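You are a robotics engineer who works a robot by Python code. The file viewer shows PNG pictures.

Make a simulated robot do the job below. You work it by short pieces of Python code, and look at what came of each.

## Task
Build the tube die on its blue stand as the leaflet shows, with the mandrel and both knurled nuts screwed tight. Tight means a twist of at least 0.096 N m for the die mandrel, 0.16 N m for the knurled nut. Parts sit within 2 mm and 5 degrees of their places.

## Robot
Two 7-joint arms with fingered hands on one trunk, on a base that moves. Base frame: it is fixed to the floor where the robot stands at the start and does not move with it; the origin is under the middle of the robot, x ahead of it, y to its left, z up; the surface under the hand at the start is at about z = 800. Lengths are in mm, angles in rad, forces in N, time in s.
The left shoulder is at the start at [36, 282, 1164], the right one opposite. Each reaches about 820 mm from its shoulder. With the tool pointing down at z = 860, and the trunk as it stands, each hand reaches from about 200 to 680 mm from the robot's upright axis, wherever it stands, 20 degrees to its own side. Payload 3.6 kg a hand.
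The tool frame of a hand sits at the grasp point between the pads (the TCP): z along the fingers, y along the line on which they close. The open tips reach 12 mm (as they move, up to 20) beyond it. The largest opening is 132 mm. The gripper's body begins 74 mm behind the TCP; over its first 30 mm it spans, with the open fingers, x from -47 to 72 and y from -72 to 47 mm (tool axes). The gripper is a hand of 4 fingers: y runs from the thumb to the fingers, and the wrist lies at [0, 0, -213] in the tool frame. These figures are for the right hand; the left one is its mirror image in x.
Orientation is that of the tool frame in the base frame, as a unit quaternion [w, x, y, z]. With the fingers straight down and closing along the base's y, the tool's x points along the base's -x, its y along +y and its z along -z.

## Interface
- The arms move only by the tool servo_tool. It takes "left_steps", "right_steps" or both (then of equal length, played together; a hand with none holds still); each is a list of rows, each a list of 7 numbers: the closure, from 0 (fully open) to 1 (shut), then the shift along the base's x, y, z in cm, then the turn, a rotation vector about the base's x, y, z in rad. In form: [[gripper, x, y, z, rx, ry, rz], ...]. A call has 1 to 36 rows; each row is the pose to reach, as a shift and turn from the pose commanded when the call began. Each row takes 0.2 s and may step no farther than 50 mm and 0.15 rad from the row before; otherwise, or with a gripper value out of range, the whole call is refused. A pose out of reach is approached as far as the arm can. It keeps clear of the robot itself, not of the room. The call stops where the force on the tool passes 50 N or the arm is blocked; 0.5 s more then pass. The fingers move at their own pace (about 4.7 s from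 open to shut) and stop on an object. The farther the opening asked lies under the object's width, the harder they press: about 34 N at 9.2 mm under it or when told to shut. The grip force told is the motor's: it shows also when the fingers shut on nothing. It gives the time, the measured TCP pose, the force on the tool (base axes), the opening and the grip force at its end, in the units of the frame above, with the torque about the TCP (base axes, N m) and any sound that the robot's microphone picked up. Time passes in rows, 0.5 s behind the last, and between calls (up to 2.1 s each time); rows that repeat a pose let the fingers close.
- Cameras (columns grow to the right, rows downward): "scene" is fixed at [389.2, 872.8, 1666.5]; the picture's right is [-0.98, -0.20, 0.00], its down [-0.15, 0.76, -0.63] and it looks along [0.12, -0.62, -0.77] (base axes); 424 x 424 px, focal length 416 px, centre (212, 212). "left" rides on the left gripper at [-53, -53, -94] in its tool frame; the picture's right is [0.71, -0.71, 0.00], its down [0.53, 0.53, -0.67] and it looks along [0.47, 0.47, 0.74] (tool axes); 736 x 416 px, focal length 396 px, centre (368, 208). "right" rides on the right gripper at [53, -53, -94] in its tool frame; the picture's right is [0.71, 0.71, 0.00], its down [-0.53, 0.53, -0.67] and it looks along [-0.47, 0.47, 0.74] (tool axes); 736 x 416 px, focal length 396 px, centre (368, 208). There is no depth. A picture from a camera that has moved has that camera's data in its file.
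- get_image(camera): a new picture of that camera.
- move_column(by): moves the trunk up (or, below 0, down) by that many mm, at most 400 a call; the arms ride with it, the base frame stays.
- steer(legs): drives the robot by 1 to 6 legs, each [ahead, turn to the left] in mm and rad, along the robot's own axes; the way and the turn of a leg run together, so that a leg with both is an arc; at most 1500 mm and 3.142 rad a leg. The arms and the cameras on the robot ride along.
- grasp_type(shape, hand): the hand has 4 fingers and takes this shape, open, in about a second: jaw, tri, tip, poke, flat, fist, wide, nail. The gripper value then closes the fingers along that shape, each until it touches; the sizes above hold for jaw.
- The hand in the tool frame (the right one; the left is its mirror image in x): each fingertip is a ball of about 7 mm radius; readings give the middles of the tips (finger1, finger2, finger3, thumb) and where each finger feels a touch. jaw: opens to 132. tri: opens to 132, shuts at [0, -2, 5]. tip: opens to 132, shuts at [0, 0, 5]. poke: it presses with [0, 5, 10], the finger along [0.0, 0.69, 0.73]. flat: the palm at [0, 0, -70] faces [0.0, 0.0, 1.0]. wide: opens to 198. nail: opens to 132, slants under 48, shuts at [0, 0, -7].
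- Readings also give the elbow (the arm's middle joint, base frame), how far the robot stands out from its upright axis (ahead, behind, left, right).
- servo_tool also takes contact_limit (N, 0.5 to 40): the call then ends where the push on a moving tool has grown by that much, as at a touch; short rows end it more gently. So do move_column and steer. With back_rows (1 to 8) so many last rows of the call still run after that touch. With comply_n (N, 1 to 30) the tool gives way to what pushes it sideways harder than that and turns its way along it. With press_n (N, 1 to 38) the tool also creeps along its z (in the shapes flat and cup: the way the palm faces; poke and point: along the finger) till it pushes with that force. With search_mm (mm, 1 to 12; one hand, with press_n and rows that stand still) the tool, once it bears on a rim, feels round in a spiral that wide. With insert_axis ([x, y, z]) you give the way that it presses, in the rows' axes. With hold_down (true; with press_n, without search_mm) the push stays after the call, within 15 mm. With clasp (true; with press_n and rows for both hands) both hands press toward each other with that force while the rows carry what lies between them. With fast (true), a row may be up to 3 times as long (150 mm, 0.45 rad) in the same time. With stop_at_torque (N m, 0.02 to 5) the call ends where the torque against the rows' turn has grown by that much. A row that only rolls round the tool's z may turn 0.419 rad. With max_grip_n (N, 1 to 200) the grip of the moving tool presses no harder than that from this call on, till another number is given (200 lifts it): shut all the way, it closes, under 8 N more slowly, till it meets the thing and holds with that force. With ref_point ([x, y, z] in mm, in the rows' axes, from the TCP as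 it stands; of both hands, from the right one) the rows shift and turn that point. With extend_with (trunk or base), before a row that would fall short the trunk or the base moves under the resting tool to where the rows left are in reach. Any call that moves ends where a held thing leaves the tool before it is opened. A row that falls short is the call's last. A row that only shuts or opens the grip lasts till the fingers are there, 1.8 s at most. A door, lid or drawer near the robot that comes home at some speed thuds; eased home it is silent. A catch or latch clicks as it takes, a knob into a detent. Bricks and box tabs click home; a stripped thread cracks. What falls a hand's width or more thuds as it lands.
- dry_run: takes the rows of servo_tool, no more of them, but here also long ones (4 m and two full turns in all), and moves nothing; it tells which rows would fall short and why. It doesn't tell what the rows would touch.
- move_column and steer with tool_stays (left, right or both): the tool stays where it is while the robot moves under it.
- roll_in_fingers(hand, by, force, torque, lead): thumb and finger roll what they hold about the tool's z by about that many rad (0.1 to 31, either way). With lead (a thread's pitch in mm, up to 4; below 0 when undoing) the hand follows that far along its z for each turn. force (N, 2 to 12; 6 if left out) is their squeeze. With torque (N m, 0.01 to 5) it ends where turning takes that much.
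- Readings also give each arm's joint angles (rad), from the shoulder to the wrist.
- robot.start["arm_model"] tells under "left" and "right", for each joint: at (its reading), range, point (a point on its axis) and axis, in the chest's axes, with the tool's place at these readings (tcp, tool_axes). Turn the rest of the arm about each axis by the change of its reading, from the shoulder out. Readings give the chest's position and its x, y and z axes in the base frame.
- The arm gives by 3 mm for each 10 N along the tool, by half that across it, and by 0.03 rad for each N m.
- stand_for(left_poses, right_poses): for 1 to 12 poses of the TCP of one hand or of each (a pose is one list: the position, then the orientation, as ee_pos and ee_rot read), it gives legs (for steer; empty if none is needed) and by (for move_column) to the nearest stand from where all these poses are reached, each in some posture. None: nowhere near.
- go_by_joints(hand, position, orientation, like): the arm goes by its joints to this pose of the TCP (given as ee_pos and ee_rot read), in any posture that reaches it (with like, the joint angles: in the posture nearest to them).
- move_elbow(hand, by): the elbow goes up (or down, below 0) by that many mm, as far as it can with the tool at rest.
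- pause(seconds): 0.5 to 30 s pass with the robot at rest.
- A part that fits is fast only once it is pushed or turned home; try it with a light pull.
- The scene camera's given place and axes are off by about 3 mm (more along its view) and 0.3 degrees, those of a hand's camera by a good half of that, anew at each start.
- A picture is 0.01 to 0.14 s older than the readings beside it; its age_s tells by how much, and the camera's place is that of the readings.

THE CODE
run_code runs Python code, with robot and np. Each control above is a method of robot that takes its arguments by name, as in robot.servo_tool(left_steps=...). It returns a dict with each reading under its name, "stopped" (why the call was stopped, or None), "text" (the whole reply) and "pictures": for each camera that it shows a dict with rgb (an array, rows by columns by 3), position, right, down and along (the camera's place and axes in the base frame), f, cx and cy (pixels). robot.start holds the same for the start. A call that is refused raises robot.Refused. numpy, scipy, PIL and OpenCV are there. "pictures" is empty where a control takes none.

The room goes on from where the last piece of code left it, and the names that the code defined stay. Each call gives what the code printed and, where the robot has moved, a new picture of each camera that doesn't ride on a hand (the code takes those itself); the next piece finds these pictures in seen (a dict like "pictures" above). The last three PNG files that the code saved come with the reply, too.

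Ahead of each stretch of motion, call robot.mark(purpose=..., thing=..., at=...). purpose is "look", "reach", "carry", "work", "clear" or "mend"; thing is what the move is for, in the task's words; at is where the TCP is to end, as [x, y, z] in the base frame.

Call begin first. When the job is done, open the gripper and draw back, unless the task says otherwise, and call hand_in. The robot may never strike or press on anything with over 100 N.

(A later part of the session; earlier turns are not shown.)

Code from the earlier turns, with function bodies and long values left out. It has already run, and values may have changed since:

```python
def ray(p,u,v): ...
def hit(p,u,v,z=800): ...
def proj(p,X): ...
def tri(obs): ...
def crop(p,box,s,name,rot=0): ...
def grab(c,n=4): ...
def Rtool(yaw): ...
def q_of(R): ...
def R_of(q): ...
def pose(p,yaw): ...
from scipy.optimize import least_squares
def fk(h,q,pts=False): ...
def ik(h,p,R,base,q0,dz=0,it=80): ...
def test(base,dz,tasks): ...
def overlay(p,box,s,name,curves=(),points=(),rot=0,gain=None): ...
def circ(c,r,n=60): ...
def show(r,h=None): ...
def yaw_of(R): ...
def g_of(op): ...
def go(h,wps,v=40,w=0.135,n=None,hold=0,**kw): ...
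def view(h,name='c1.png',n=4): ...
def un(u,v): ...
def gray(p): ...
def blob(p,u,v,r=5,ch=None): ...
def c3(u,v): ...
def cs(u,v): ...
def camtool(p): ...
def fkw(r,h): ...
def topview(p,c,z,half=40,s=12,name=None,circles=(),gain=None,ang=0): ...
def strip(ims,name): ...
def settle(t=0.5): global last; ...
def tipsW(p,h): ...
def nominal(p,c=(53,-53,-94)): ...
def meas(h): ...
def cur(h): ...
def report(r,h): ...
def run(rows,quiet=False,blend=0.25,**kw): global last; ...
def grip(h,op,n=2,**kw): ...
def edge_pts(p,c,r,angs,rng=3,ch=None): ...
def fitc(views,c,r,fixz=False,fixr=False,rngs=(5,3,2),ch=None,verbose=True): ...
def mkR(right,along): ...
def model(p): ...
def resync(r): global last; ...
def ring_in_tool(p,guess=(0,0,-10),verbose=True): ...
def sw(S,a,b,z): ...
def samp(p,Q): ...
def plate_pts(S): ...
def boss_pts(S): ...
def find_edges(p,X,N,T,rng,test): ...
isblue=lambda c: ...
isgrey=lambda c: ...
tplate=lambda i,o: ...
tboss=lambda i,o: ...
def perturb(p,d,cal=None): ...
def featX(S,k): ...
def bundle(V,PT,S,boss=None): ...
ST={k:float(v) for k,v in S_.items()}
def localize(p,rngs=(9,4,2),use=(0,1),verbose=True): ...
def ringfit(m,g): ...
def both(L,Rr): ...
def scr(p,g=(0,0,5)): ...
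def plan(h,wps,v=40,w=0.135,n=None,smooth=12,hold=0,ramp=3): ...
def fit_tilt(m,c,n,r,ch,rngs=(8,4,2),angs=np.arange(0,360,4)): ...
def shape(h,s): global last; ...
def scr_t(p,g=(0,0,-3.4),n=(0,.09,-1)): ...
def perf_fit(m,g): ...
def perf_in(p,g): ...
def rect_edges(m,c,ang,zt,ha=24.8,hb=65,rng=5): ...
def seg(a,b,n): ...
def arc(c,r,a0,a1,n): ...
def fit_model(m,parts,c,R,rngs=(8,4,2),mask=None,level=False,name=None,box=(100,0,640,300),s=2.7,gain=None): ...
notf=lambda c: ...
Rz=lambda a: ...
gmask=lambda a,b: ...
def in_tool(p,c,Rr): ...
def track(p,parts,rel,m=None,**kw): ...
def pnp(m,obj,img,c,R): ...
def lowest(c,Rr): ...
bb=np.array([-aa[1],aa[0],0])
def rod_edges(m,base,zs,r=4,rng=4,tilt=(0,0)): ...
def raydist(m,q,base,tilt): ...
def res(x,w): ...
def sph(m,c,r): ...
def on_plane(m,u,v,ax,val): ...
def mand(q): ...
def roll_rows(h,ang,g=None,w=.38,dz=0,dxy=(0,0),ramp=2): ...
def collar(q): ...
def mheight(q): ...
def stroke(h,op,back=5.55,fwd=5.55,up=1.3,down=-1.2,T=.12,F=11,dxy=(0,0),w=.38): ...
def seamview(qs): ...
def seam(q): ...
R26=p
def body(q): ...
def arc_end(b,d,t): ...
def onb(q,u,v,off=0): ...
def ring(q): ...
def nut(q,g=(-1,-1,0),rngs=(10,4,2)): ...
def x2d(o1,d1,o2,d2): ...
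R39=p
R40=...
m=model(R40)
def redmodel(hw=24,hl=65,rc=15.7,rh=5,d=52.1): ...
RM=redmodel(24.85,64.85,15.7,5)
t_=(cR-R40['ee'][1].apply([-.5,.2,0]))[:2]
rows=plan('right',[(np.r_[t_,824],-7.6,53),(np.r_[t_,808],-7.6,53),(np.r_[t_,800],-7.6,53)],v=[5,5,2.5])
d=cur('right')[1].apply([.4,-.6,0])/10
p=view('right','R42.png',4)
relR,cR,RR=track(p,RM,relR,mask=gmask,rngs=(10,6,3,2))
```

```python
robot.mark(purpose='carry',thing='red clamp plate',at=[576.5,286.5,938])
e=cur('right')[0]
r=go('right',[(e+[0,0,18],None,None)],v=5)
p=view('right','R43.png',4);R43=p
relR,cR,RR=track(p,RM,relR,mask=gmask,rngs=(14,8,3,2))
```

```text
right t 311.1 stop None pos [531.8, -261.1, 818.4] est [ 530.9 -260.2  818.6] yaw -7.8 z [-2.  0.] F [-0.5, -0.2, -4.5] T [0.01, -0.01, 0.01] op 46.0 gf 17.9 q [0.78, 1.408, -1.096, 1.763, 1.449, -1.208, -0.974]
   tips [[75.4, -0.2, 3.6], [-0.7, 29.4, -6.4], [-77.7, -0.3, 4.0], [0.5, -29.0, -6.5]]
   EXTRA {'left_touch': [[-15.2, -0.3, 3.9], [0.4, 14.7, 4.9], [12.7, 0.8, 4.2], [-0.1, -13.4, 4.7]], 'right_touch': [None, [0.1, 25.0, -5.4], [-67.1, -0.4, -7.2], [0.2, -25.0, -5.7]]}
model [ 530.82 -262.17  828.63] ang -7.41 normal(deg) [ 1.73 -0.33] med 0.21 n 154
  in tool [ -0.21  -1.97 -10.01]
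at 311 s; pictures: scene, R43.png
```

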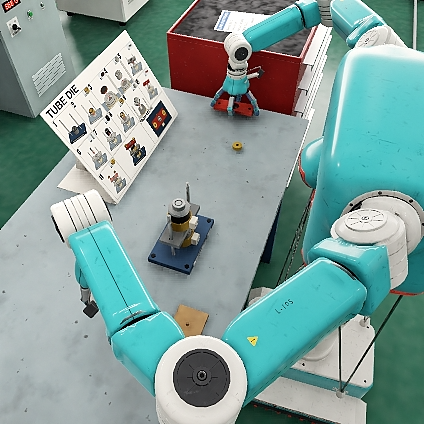

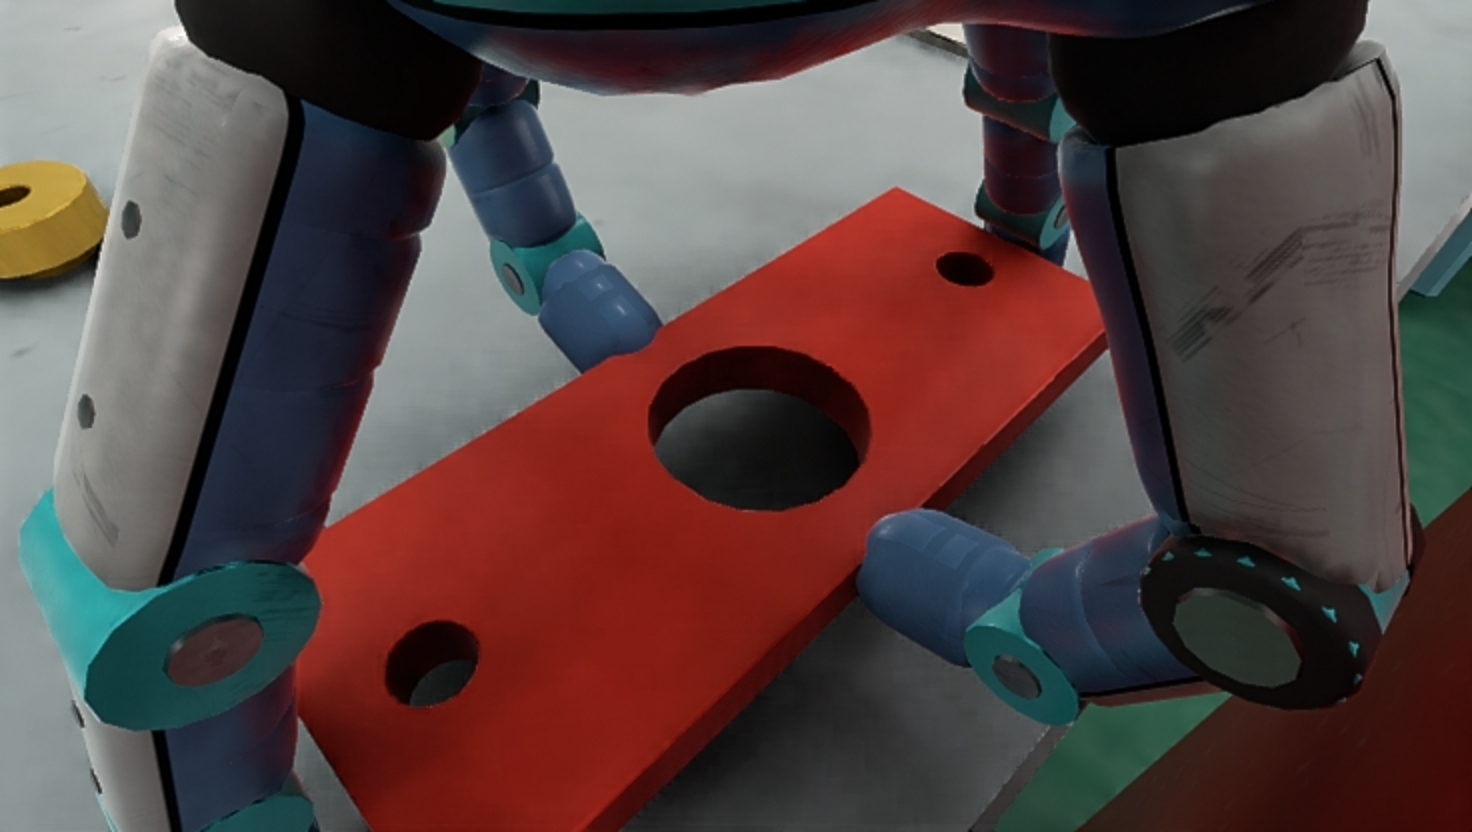

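```python
Rt=Rz(80.6)*relR[1].inv();print(yaw_of(Rt),Rt.as_matrix()[:,2])
c_t=np.array([577,286.5,0])-Rt.apply([-.8,-1,0])*[1,1,0]
rows=plan('right',[((535,-215,880),5,None),((545,190,990),70,None),((c_t[0]-8,c_t[1]-10,991),Rt,None),((c_t[0],c_t[1],978),Rt,None)],v=[18,25,18,8],w=.09)
t=robot.dry_run(right_steps=rows)['text'];print(len(rows),t)
if t.startswith('every'):
    r=run({'right':rows})
    p=view('right','R44.png',4);R44=p
    relR,cR,RR=track(p,RM,relR,mask=gmask,rngs=(14,8,3,2))
```

```text
80.33038372784449 [ 0.01  0.03 -1.  ]
32 every row is in reach
right fingertips at the last pose, as now bent (base frame): [[564.0, 213.0, 971.0], [548.0, 291.0, 985.0], [589.0, 362.0, 976.0], [605.0, 281.0, 985.0]]
right t 318.0 stop None pos [577.1, 285.5, 975.9] est [576.2 285.8 977.5] yaw 80.4 z [11. 30.] F [0.5, -1.0, -4.0] T [0.0, -0.01, -0.01] op 41.5 gf 18.1 q [1.593, 0.129, -1.154, 1.312, 1.482, -1.644, -1.58]
   tips [[75.4, -0.2, 3.6], [-0.7, 29.4, -6.4], [-77.7, -0.3, 4.0], [-0.2, -27.8, -6.6]]
   EXTRA {'left_touch': [[-15.1, -0.1, 3.9], [-0.9, 14.8, 5.9], [12.6, -0.3, 3.8], [-0.1, -13.4, 4.9]], 'right_touch': [None, [-0.5, 24.7, -5.8], [-66.4, 0.2, -7.0], [-0.1, -24.3, -5.1]]}
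model [577.57 285.44 987.19] ang 80.56 normal(deg) [-0.36  0.  ] med 0.23 n 150
  in tool [-0.19 -1.45 -9.71]
at 318 s; pictures: scene, R44.png
```

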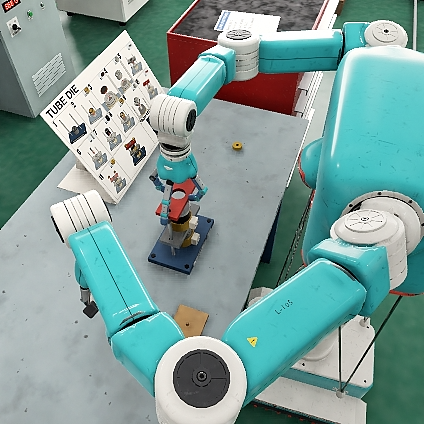

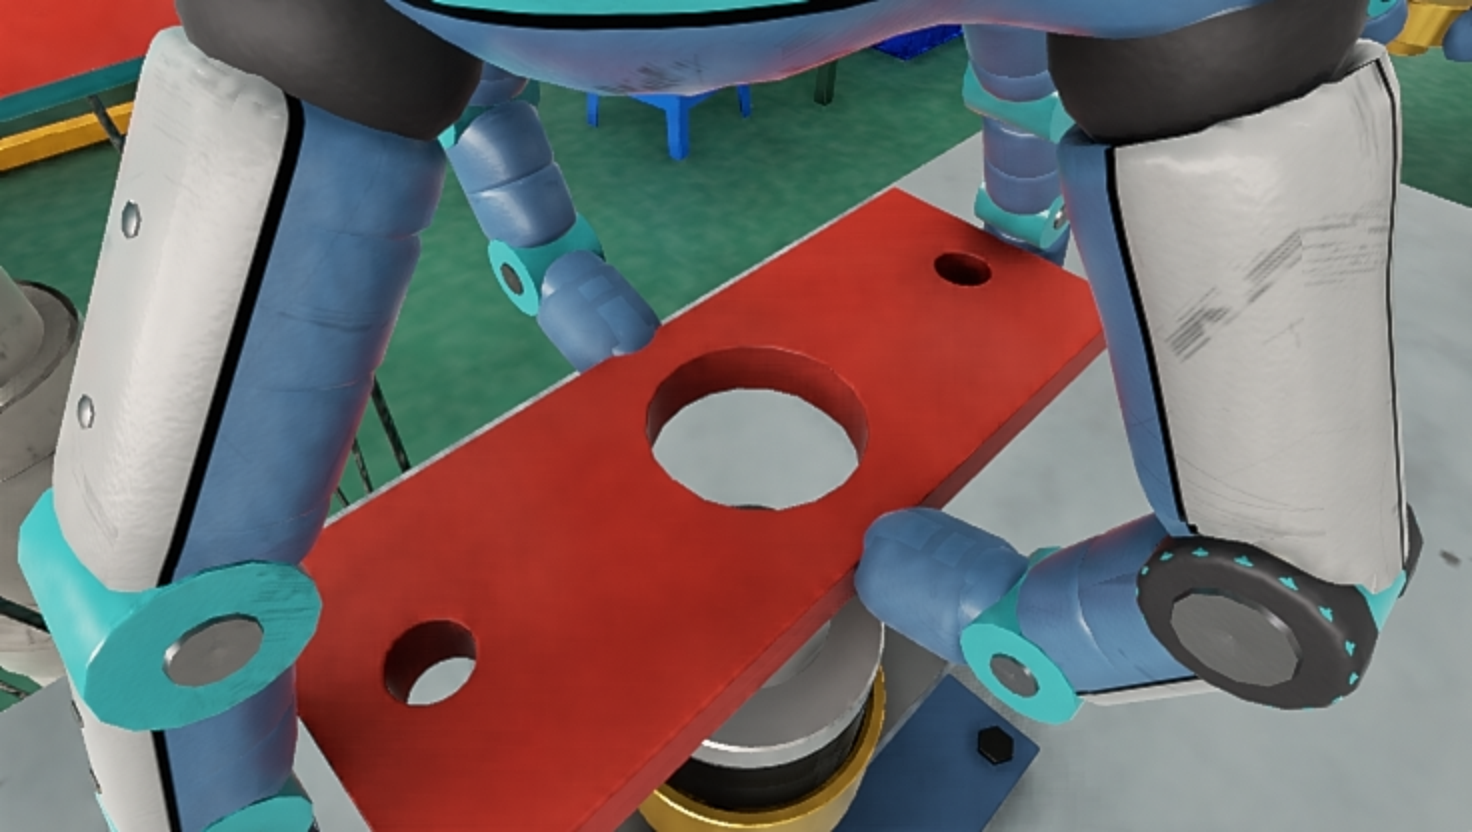

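```python
m9=model(R39)
f9=fitc([(m9,np.r_[np.arange(-110,111,3)])],[577,286.3,938.2],25,fixr=True,fixz=True,rngs=(3,1.5))
f9b=fitc([(m9,np.r_[np.arange(-45,46,3)])],[577,286.3,931],25,fixr=True,fixz=True,rngs=(3,1.5))
n9=fitc([(m9,np.r_[np.arange(140,221,3)])],[577,286.3,951.5],15,fixr=True,fixz=True,rngs=(3,1.5))
E=[rod_edges(m9,np.r_[577,286.3,0]+s*52.1*bb,np.arange(890,934,1.),rng=5) for s in (-1,1)]
def res(x):
    b_=np.r_[-np.sin(np.radians(x[2])),np.cos(np.radians(x[2]))]
    return np.concatenate([raydist(m9,q,x[:2]+s*52.1*b_,(0,0))-sg*4 for s,e in zip((-1,1),E) for q,z,sg in e]+[[(x[2]+9.4)*30]])
s_=least_squares(res,[577,286.3,-9.4],loss='cauchy',f_scale=.15);print('rods',s_.x,np.median(np.abs(s_.fun)))
m=model(R44)
f1=fitc([(m,np.arange(-20,70,3))],[577,286,938.2],25,fixr=True,fixz=True,rngs=(4,2,1.5))
f2=fitc([(m,np.arange(-20,55,3))],[577,286,931],25,fixr=True,fixz=True,rngs=(4,2,1.5))
print('neck far',hit(m,*un(748,505),951.5),'corner',hit(m,*un(1040,746),816),sw(ST,55,85,816),'bolt',hit(m,*un(997,741),819.5),sw(ST,44.1,74.3,819))
A,B_=hit(m,*un(0,712),801),hit(m,*un(975,135),801);print('table edge dir',np.degrees(np.arctan2(*(B_-A)[1::-1])))
overlay(m,(200,0,450,200),5.5,'a.png',[circ(f1[:3],25),circ(f2[:3],25),circ(np.r_[f1[:2],951.5],15)],rot=180,gain=.7)
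```

```text
fit [576.97 286.44 938.2   25.  ] med 0.24 n 65
fit [576.84 286.27 931.    25.  ] med 0.11 n 31
fit [577.72 286.14 951.5   15.  ] med 0.12 n 27
rods [576.46 286.16  -9.4 ] 0.14858479699402172
fit [574.72 284.49 938.2   25.  ] med 0.37 n 6
fit [578.52 286.13 931.    25.  ] med 0.18 n 22
neck far [570.93 294.97 951.5 ] corner [646.7  358.05 816.  ] [645.07 360.07 816.  ] bolt [634.64 349.61 819.5 ] [632.57 351.29 819.  ]
table edge dir 80.51797727509411
at 318 s; pictures: a.png
```

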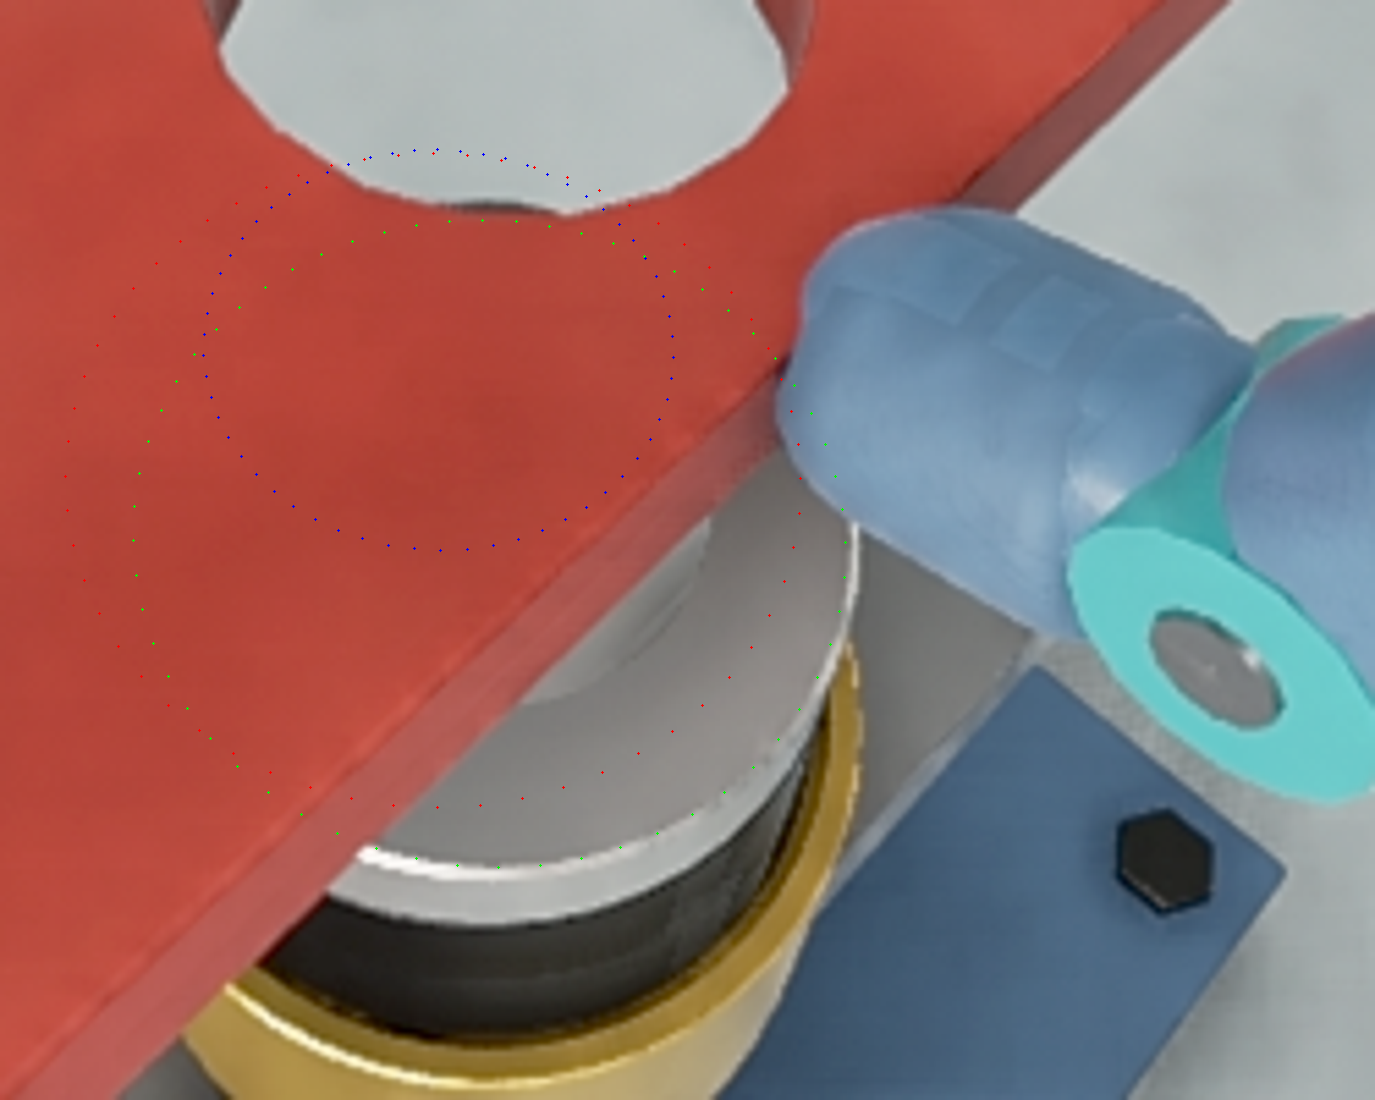

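```python
for dz in (0,-1.5):
    f1=fitc([(m,np.r_[np.arange(15,50,3),np.arange(78,92,2)])],[580,283.8,938.2+dz],25,fixr=True,fixz=True,rngs=(3,1.5))
    f2=fitc([(m,np.arange(-25,58,3))],[580,283.8,931+dz],25,fixr=True,fixz=True,rngs=(3,1.5))
    n1=fitc([(m,np.arange(170,191,2))],[579.5,282.9,951.5+dz],15,fixr=True,fixz=True,rngs=(2,1.2))
overlay(m,(200,0,450,200),5.5,'a.png',[circ(f1[:3],25),circ(f2[:3],25),circ(n1[:3],15)],rot=180,gain=.7)
print(cR,cR-10*RR.as_matrix()[:,2])
```

```text
fit [579.6  283.77 938.2   25.  ] med 0.18 n 16
fit [579.89 282.83 931.    25.  ] med 0.09 n 26
fit [579.82 282.86 951.5   15.  ] med 0.06 n 11
fit [579.5  284.46 936.7   25.  ] med 0.16 n 16
fit [579.7  283.33 929.5   25.  ] med 0.1 n 26
fit [579.16 283.73 950.    15.  ] med 0.08 n 11
[577.57 285.44 987.19] [577.63 285.44 977.19]
at 318 s; pictures: a.png
```

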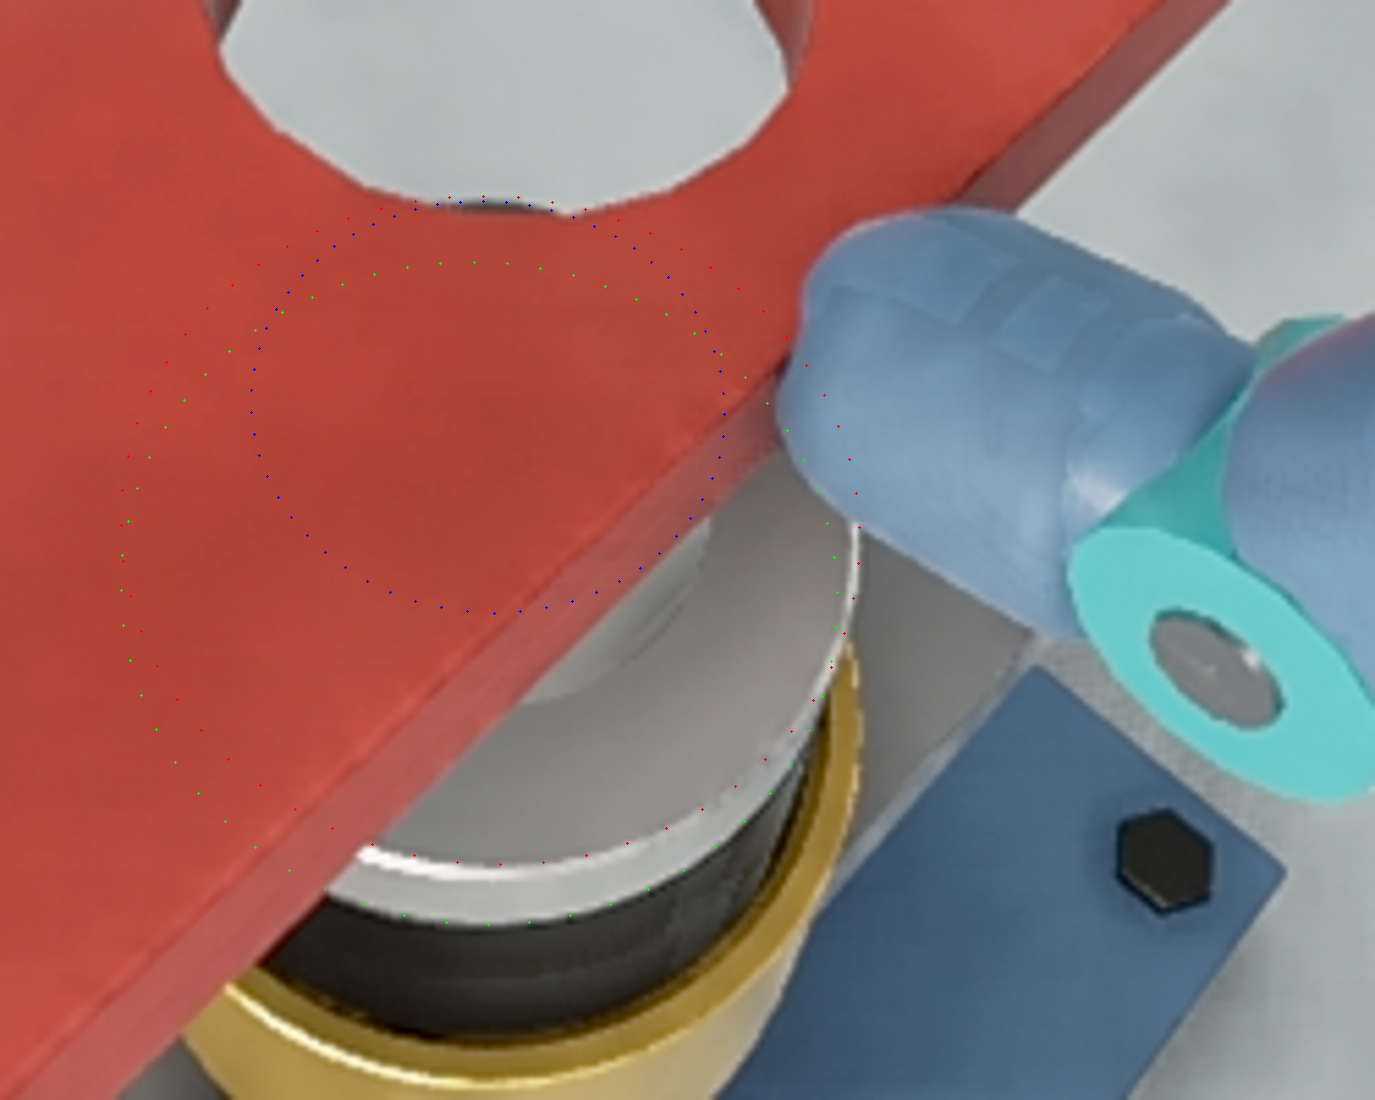

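```python
e=cur('right')[0];t_=e[:2]+[1.7,-2.25]
r=go('right',[(np.r_[t_,972],None,None),(np.r_[t_,955],None,None)],v=[2.5,3],contact_limit=3)
p=view('right','R45.png',4);R45=p
relR,cR,RR=track(p,RM,relR,mask=gmask,rngs=(6,3,2))
```

```text
right t 320.1 stop stopped in row 8 (right hand): the force on the tool changed by as much as was asked; the commanded pose now lies on the row's line, as far along as the tool got pos [578.7, 285.6, 965.4] est [578.1 284.1 965.4] yaw 80.4 z [11. 30.] F [0.5, 0.1, -4.9] T [-0.04, 0.01, 0.02] op 41.5 gf 17.8 q [1.574, 0.127, -1.166, 1.312, 1.466, -1.63, -1.585]
   tips [[75.4, -0.2, 3.6], [-0.7, 29.4, -6.4], [-77.7, -0.3, 4.0], [-0.2, -27.8, -6.6]]
   EXTRA {'left_touch': [[-15.1, 0.1, 4.3], [0.3, 15.3, 4.6], [12.7, 0.8, 3.6], [0.2, -13.6, 4.8]], 'right_touch': [None, [-0.5, 25.2, -6.1], [-67.5, 0.7, -6.3], [0.1, -23.7, -4.5]], 'stopped in row 8 (right hand)': "the force on the tool changed by as much as was asked; the commanded pose now lies on the row's line, as far along as the tool got"}
model [579.36 283.69 975.16] ang 80.61 normal(deg) [-0.4   0.66] med 0.25 n 148
  in tool [-0.16 -1.35 -9.75]
at 320 s; pictures: scene, R45.png
```

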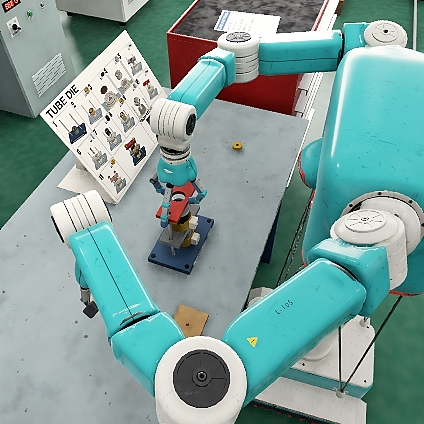

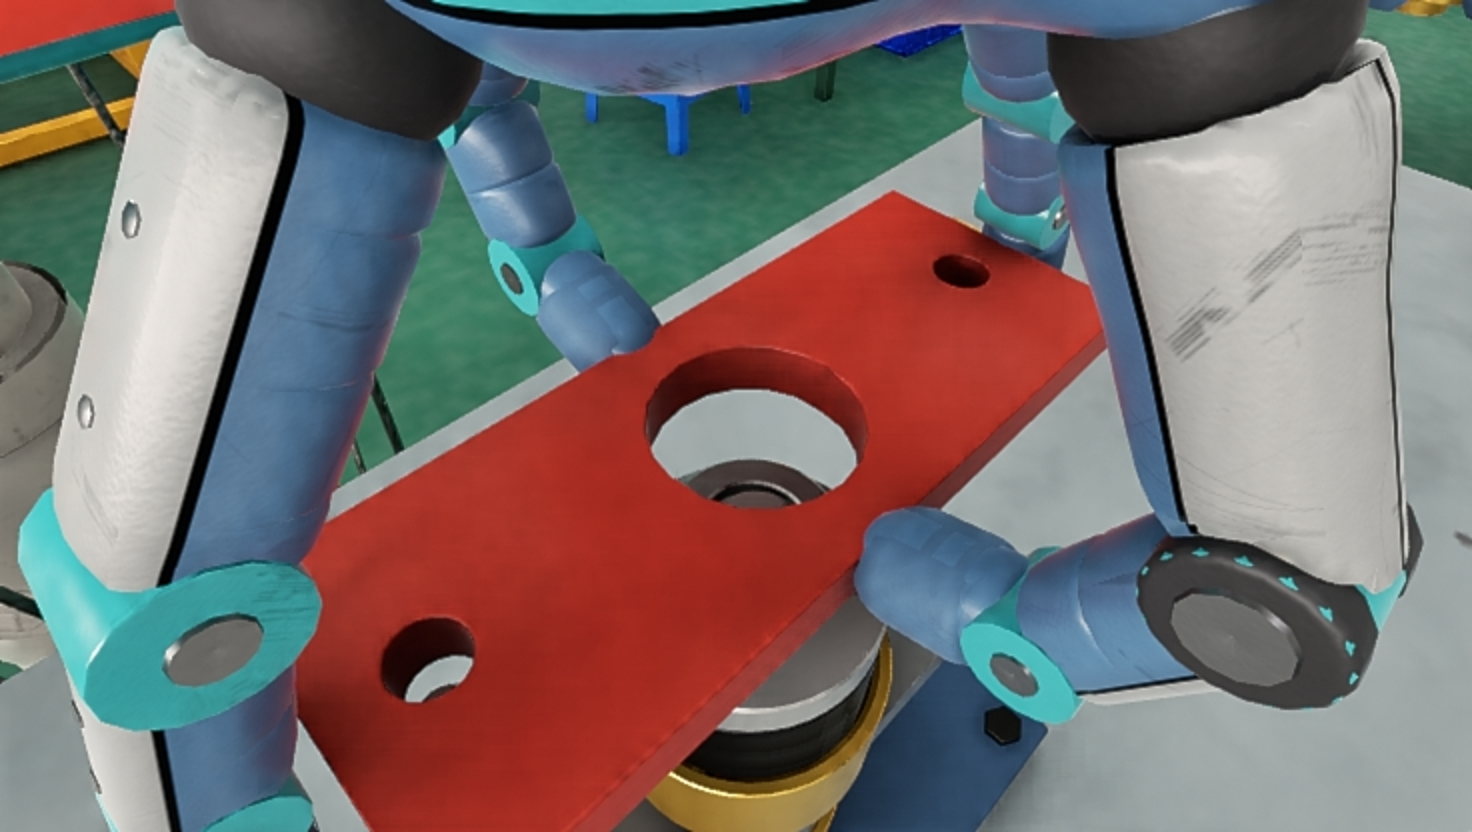

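```python
m=model(R45);hn=cR+RR.apply([-52.1,0,0]);print(hn)
hb=fitc([(m,np.arange(135,226,4))],hn-[0,0,10],5,fixr=True,fixz=True,rngs=(3,1.5))
zr=hn[2]-10
g=hit(m,*un(440,690),zr);d=(m['position']-g)*[1,1,0];d/=np.linalg.norm(d)
rt=fitc([(m,np.arange(145,216,4))],g+3.4*d,3.4,fixr=True,fixz=True,rngs=(3,1.5))
f2=fitc([(m,np.arange(-25,58,3))],[580,283.3,930.5],25,fixr=True,fixz=True,rngs=(3,1.5))
n1=fitc([(m,np.arange(140,221,2))],[579.5,282.9,951],15,fixr=True,fixz=True,rngs=(4,2,1.2))
overlay(m,(490,45,560,120),14,'a.png',[circ(hn,5),circ(hn-[0,0,10],5),circ(rt[:3],3.4),circ(rt[:3]-[0,0,1],4)],rot=180,gain=.7)
```

```text
[570.87 232.29 975.7 ]
fit [570.58 232.43 965.7    5.  ] med 0.09 n 23
fit [572.02 230.95 965.7    3.4 ] med 0.05 n 17
fit [580.72 282.23 930.5   25.  ] med 0.06 n 12
fit [580.91 282.12 951.    15.  ] med 0.1 n 41
at 320 s; pictures: a.png
```

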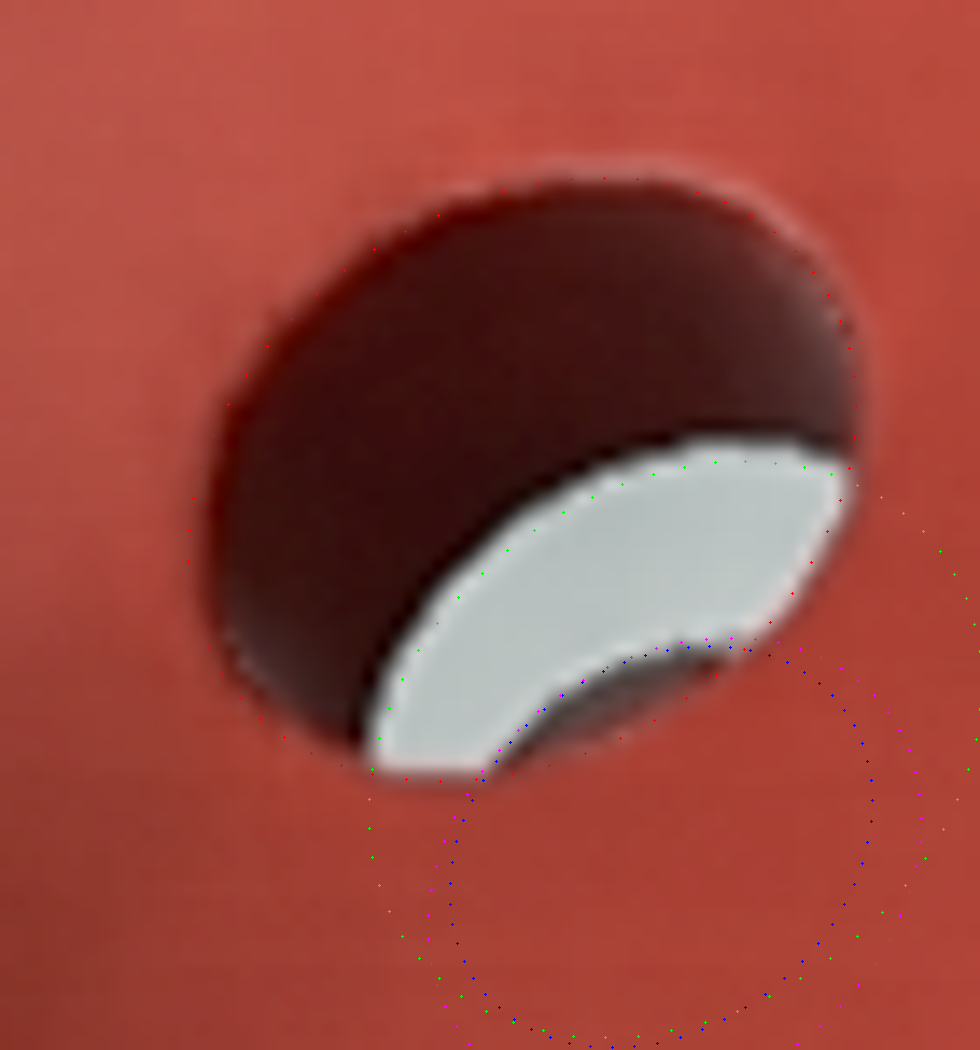

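```python
e=cur('right')[0];t_=e[:2]+[1.25,-1.35]
r=go('right',[(np.r_[t_,e[2]+.4],None,None),(np.r_[t_,955],None,None)],v=[1.0,2.5],contact_limit=3)
p=view('right','R46.png',4);R46=p;m=model(p)
relR,cR,RR=track(p,RM,relR,mask=gmask,rngs=(5,3,2))
n1=fitc([(m,np.arange(140,221,2))],n1[:3],15,fixr=True,fixz=True,rngs=(4,2,1.2))
```

```text
right t 322.6 stop None pos [579.8, 281.8, 954.8] est [579.5 282.5 955. ] yaw 80.4 z [11. 30.] F [-1.6, 0.6, -3.8] T [-0.01, -0.02, 0.03] op 41.5 gf 17.9 q [1.555, 0.131, -1.18, 1.314, 1.452, -1.614, -1.592]
   tips [[75.4, -0.2, 3.6], [0.2, 29.3, -5.7], [-77.7, -0.3, 4.0], [-0.2, -27.8, -6.6]]
   EXTRA {'left_touch': [[-15.1, 0.1, 3.2], [-0.6, 15.7, 5.4], [12.6, -0.1, 3.1], [-0.9, -13.5, 5.3]], 'right_touch': [None, [-0.2, 25.6, -6.1], [-66.7, 0.1, -7.5], [0.1, -24.8, -4.9]]}
model [580.68 282.11 964.74] ang 80.61 normal(deg) [-0.52  0.35] med 0.31 n 140
  in tool [-0.15 -1.31 -9.78]
fit [580.15 283.49 951.    15.  ] med 0.1 n 41
at 323 s; pictures: scene, R46.png
```

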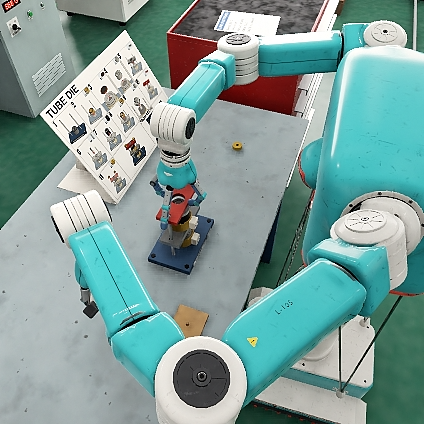

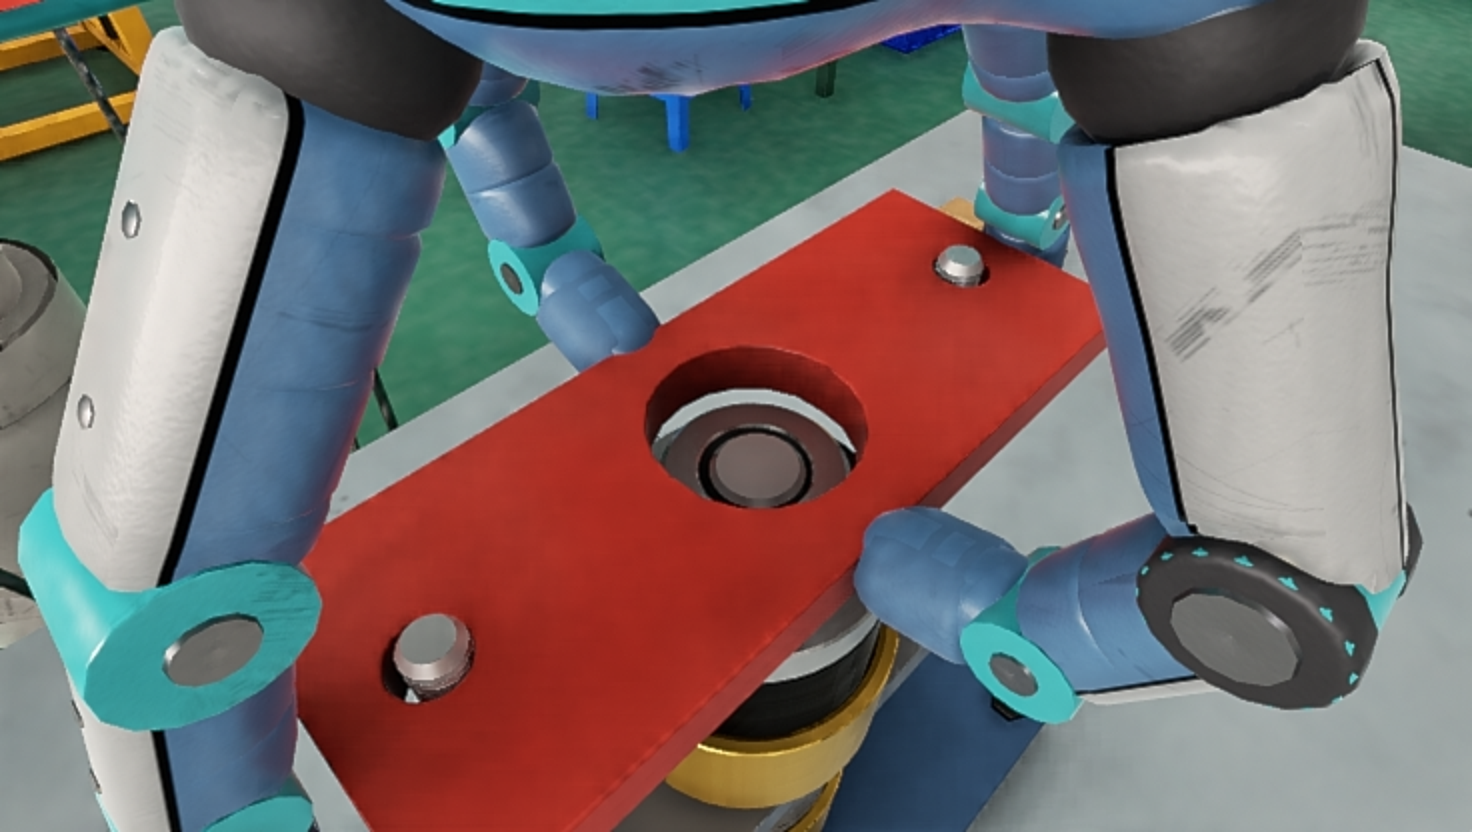

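```python
e=cur('right')[0];t_=e[:2]+[-.4,.8]
r=go('right',[(np.r_[t_,953],None,None),(np.r_[t_,935],None,None)],v=[1.5,3],contact_limit=5)
p=view('right','R47.png',4);R47=p;m=model(p)
RM2=RM[:4]
relR,cR,RR=track(p,RM2,relR,mask=gmask,rngs=(5,3,2))
n1=fitc([(m,np.arange(110,251,2))],n1[:3],15,fixr=True,fixz=True,rngs=(4,2,1.2))
```

```text
right t 325.5 stop stopped in row 11 (right hand): the force on the tool changed by as much as was asked; the commanded pose now lies on the row's line, as far along as the tool got pos [579.4, 284.9, 938.3] est [579.1 283.7 938.3] yaw 80.3 z [ 8. 31.] F [-0.1, 0.1, -2.4] T [0.02, 0.05, 0.0] op 41.5 gf 17.9 q [1.529, 0.115, -1.199, 1.306, 1.429, -1.592, -1.595]
   tips [[75.4, -0.2, 3.6], [-0.3, 28.5, -6.8], [-77.7, -0.3, 4.0], [-0.2, -27.8, -6.6]]
   EXTRA {'left_touch': [[-15.5, 0.2, 3.9], [-0.1, 15.4, 4.8], [13.3, -0.3, 3.9], [0.2, -13.1, 4.9]], 'right_touch': [None, [-0.2, 25.5, -6.0], [-66.9, 0.4, -7.1], [-0.1, -24.0, -4.5]], 'stopped in row 11 (right hand)': "the force on the tool changed by as much as was asked; the commanded pose now lies on the row's line, as far along as the tool got"}
model [580.56 283.25 948.43] ang 80.52 normal(deg) [-0.17  0.18] med 0.13 n 79
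  in tool [ -0.13  -1.51 -10.13]
fit [580.19 283.3  951.    15.  ] med 0.11 n 71
at 325 s; pictures: scene, R47.png
```

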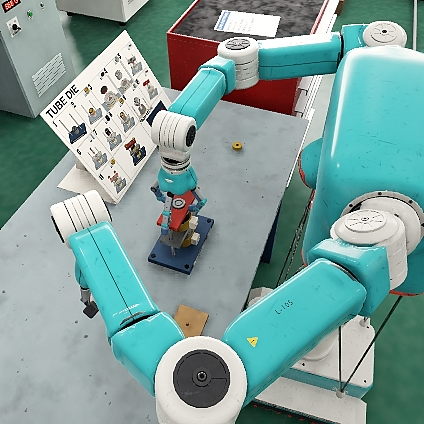

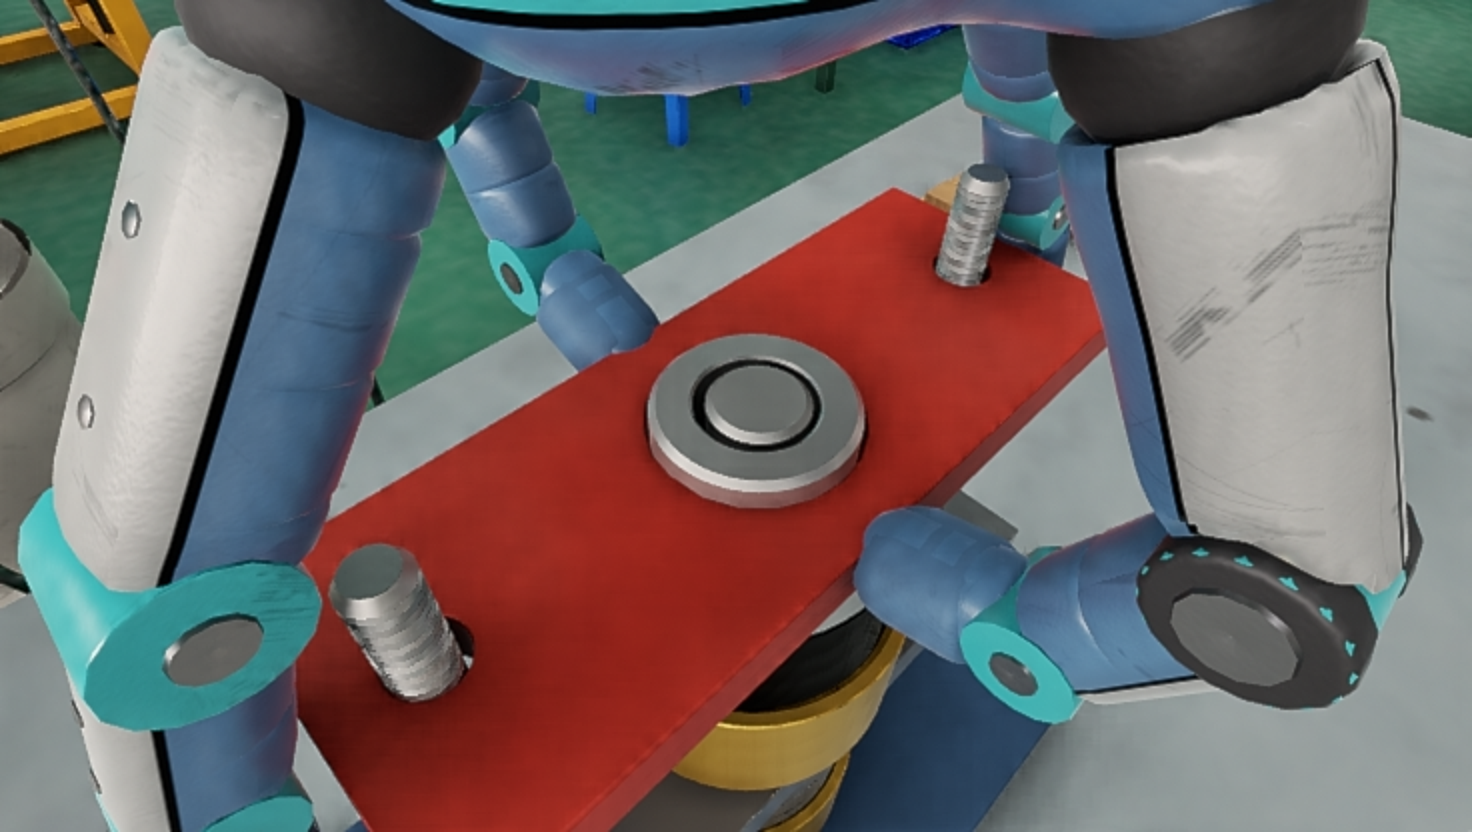

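```python
for z in (966,968): print(hit(m,*un(375,572),z)-cR,hit(m,*un(985,173),z)-cR,52.1*bb)
NB=hit(model(R40),*un(34,266),817);print('nut B',NB,hit(model(R26),*un(583,392),817))
e=cur('right')[0];g=g_of(58)
robot.mark(purpose='clear',thing='red clamp plate',at=[565,200,995])
r=run({'right':[[g,0,0,-.05,0,0,0]]*3},blend=0)
p=view('right','R48.png',3);R48=p
if r.get('right_touch') is None:
    r=go('right',[(e+[0,0,15],None,None),(e+[0,0,55],82,None),((565,200,995),88,None)],v=[14,28,36])
    r=shape('right','jaw')
    robot.mark(purpose='carry',thing='knurled nut',at=[586.7,337.9,968])
    Rr=plan('right',[((510,-50,900),100,50),((497,-95,870),100,44),((497,-95,845),100,44)],v=[28,22,14])
    Lr=plan('left',[((600,390,1000),164,None),((586.7,337.9,998),168,None),((586.7,337.9,990),168,None)],v=[17,16,8],n=len(Rr))
    B=both(Lr,Rr);t=robot.dry_run(left_steps=B['left'],right_steps=B['right'])['text'];print(len(Lr),len(Rr),t)
    if t.startswith('every'):
        r=run(B)
        p=view('right','R49.png',4);R49=p
        p=view('left','L72.png',4);L72=p;nut(p)
```

```text
[ -9.04 -51.48  17.57] [ 7.43 52.04 17.57] [ 8.51 51.4   0.  ]
[ -7.52 -51.91  19.57] [ 8.43 48.42 19.57] [ 8.51 51.4   0.  ]
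nut B [493.71 -86.29 817.  ] [491.6  -86.87 817.  ]
right t 327.4 stop None pos [579.3, 284.4, 937.0] est [579.1 283.7 937.8] yaw 80.4 z [11. 30.] F [0.4, -0.4, -0.3] T [0.02, 0.01, -0.03] op 57.9 gf 0.0 q [1.527, 0.117, -1.201, 1.306, 1.428, -1.59, -1.593]
   tips [[94.0, 0.9, -7.4], [-0.3, 35.9, -1.6], [-96.9, -0.2, -8.0], [0.7, -35.1, -0.8]]
   EXTRA {'left_mean force': [-0.4, 0.12, -0.76], 'left_touch': [[-14.9, 0.1, 4.1], [0.0, 14.7, 5.7], [13.4, 0.1, 4.2], [0.4, -13.4, 4.9]], 'right_mean force': [0.03, 0.43, -0.12]}
right t 329.3 stop None pos [564.9, 199.3, 996.5] est [565.  199.8 995.4] yaw 88.2 z [-1. -4.] F [0.0, 0.0, 0.7] T [0.0, -0.01, 0.01] op 57.9 gf 0.1 q [1.518, 0.377, -1.103, 1.621, 1.524, -1.737, -1.669]
   tips [[89.9, -0.1, -3.7], [-0.3, 35.9, -1.6], [-96.9, -0.2, -8.0], [0.7, -35.1, -0.8]]
   EXTRA {'left_touch': [[-15.2, -0.1, 3.1], [-0.7, 14.7, 4.6], [12.9, -0.1, 4.9], [0.3, -13.5, 5.4]]}
right t 330.2 stop None pos [564.9, 199.7, 996.1] est [565.  199.8 995.4] yaw 88.1 z [1. 1.] F [-0.9, -0.2, 0.1] T [0.01, -0.01, -0.01] op 128.5 gf 0.1 q [1.517, 0.377, -1.101, 1.621, 1.524, -1.735, -1.665]
   tips [[68.9, 0.2, 8.1], [-0.7, 72.5, 5.5], [-74.7, -0.1, 6.0], [0.1, -71.8, 4.7]]
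   EXTRA {'left_touch': [[-15.2, -0.6, 3.3], [-0.1, 14.8, 4.8], [12.7, 0.4, 4.0], [-0.7, -13.4, 4.2]]}
18 18 every row is in reach
left fingertips at the last pose, as now bent (base frame): [[568.0, 343.0, 985.0], [582.0, 321.0, 984.0], [603.0, 336.0, 985.0], [589.0, 356.0, 984.0]]
right fingertips at the last pose, as now bent (base frame): [[509.0, -163.0, 836.0], [426.0, -107.0, 839.0], [484.0, -22.0, 840.0], [568.0, -82.0, 839.0]]
left t 334.3 stop None pos [585.7, 339.2, 987.3] est [586.4 338.2 989.3] yaw 168.2 z [ 2. -4.] F [0.4, -0.5, -0.7] T [0.0, 0.0, -0.01] op 22.8 gf 21.6 q [1.421, 0.86, -1.143, 1.937, -1.531, 1.637, 2.808]
   tips [[-18.2, -0.6, 3.6], [0.3, 18.2, 4.8], [16.7, 0.1, 3.9], [0.0, -16.1, 4.6]]
   EXTRA {'left_touch': [[-14.8, -0.2, 3.6], [-0.1, 14.7, 5.0], [12.7, 0.0, 3.3], [0.6, -13.7, 4.2]]}
right t 334.3 stop None pos [496.2, -94.3, 845.8] est [496.8 -94.8 845.2] yaw 100.0 z [1. 4.] F [0.5, 0.6, 0.5] T [0.02, -0.02, 0.01] op 43.7 gf 0.0 q [0.922, 1.223, -1.152, 2.166, 1.295, -1.391, -2.257]
   tips [[28.1, -0.3, 5.5], [0.4, 29.5, 5.1], [-27.7, -0.2, 4.5], [-0.3, -29.0, 4.1]]
   EXTRA {'left_touch': [[-14.8, -0.2, 3.6], [-0.1, 14.7, 5.0], [12.7, 0.0, 3.3], [0.6, -13.7, 4.2]]}
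nut top [584.58 339.21 991.05  14.85] [-2.04 -0.58 -1.73]
at 334 s; pictures: scene, R48.png, R49.png, L72.png
```

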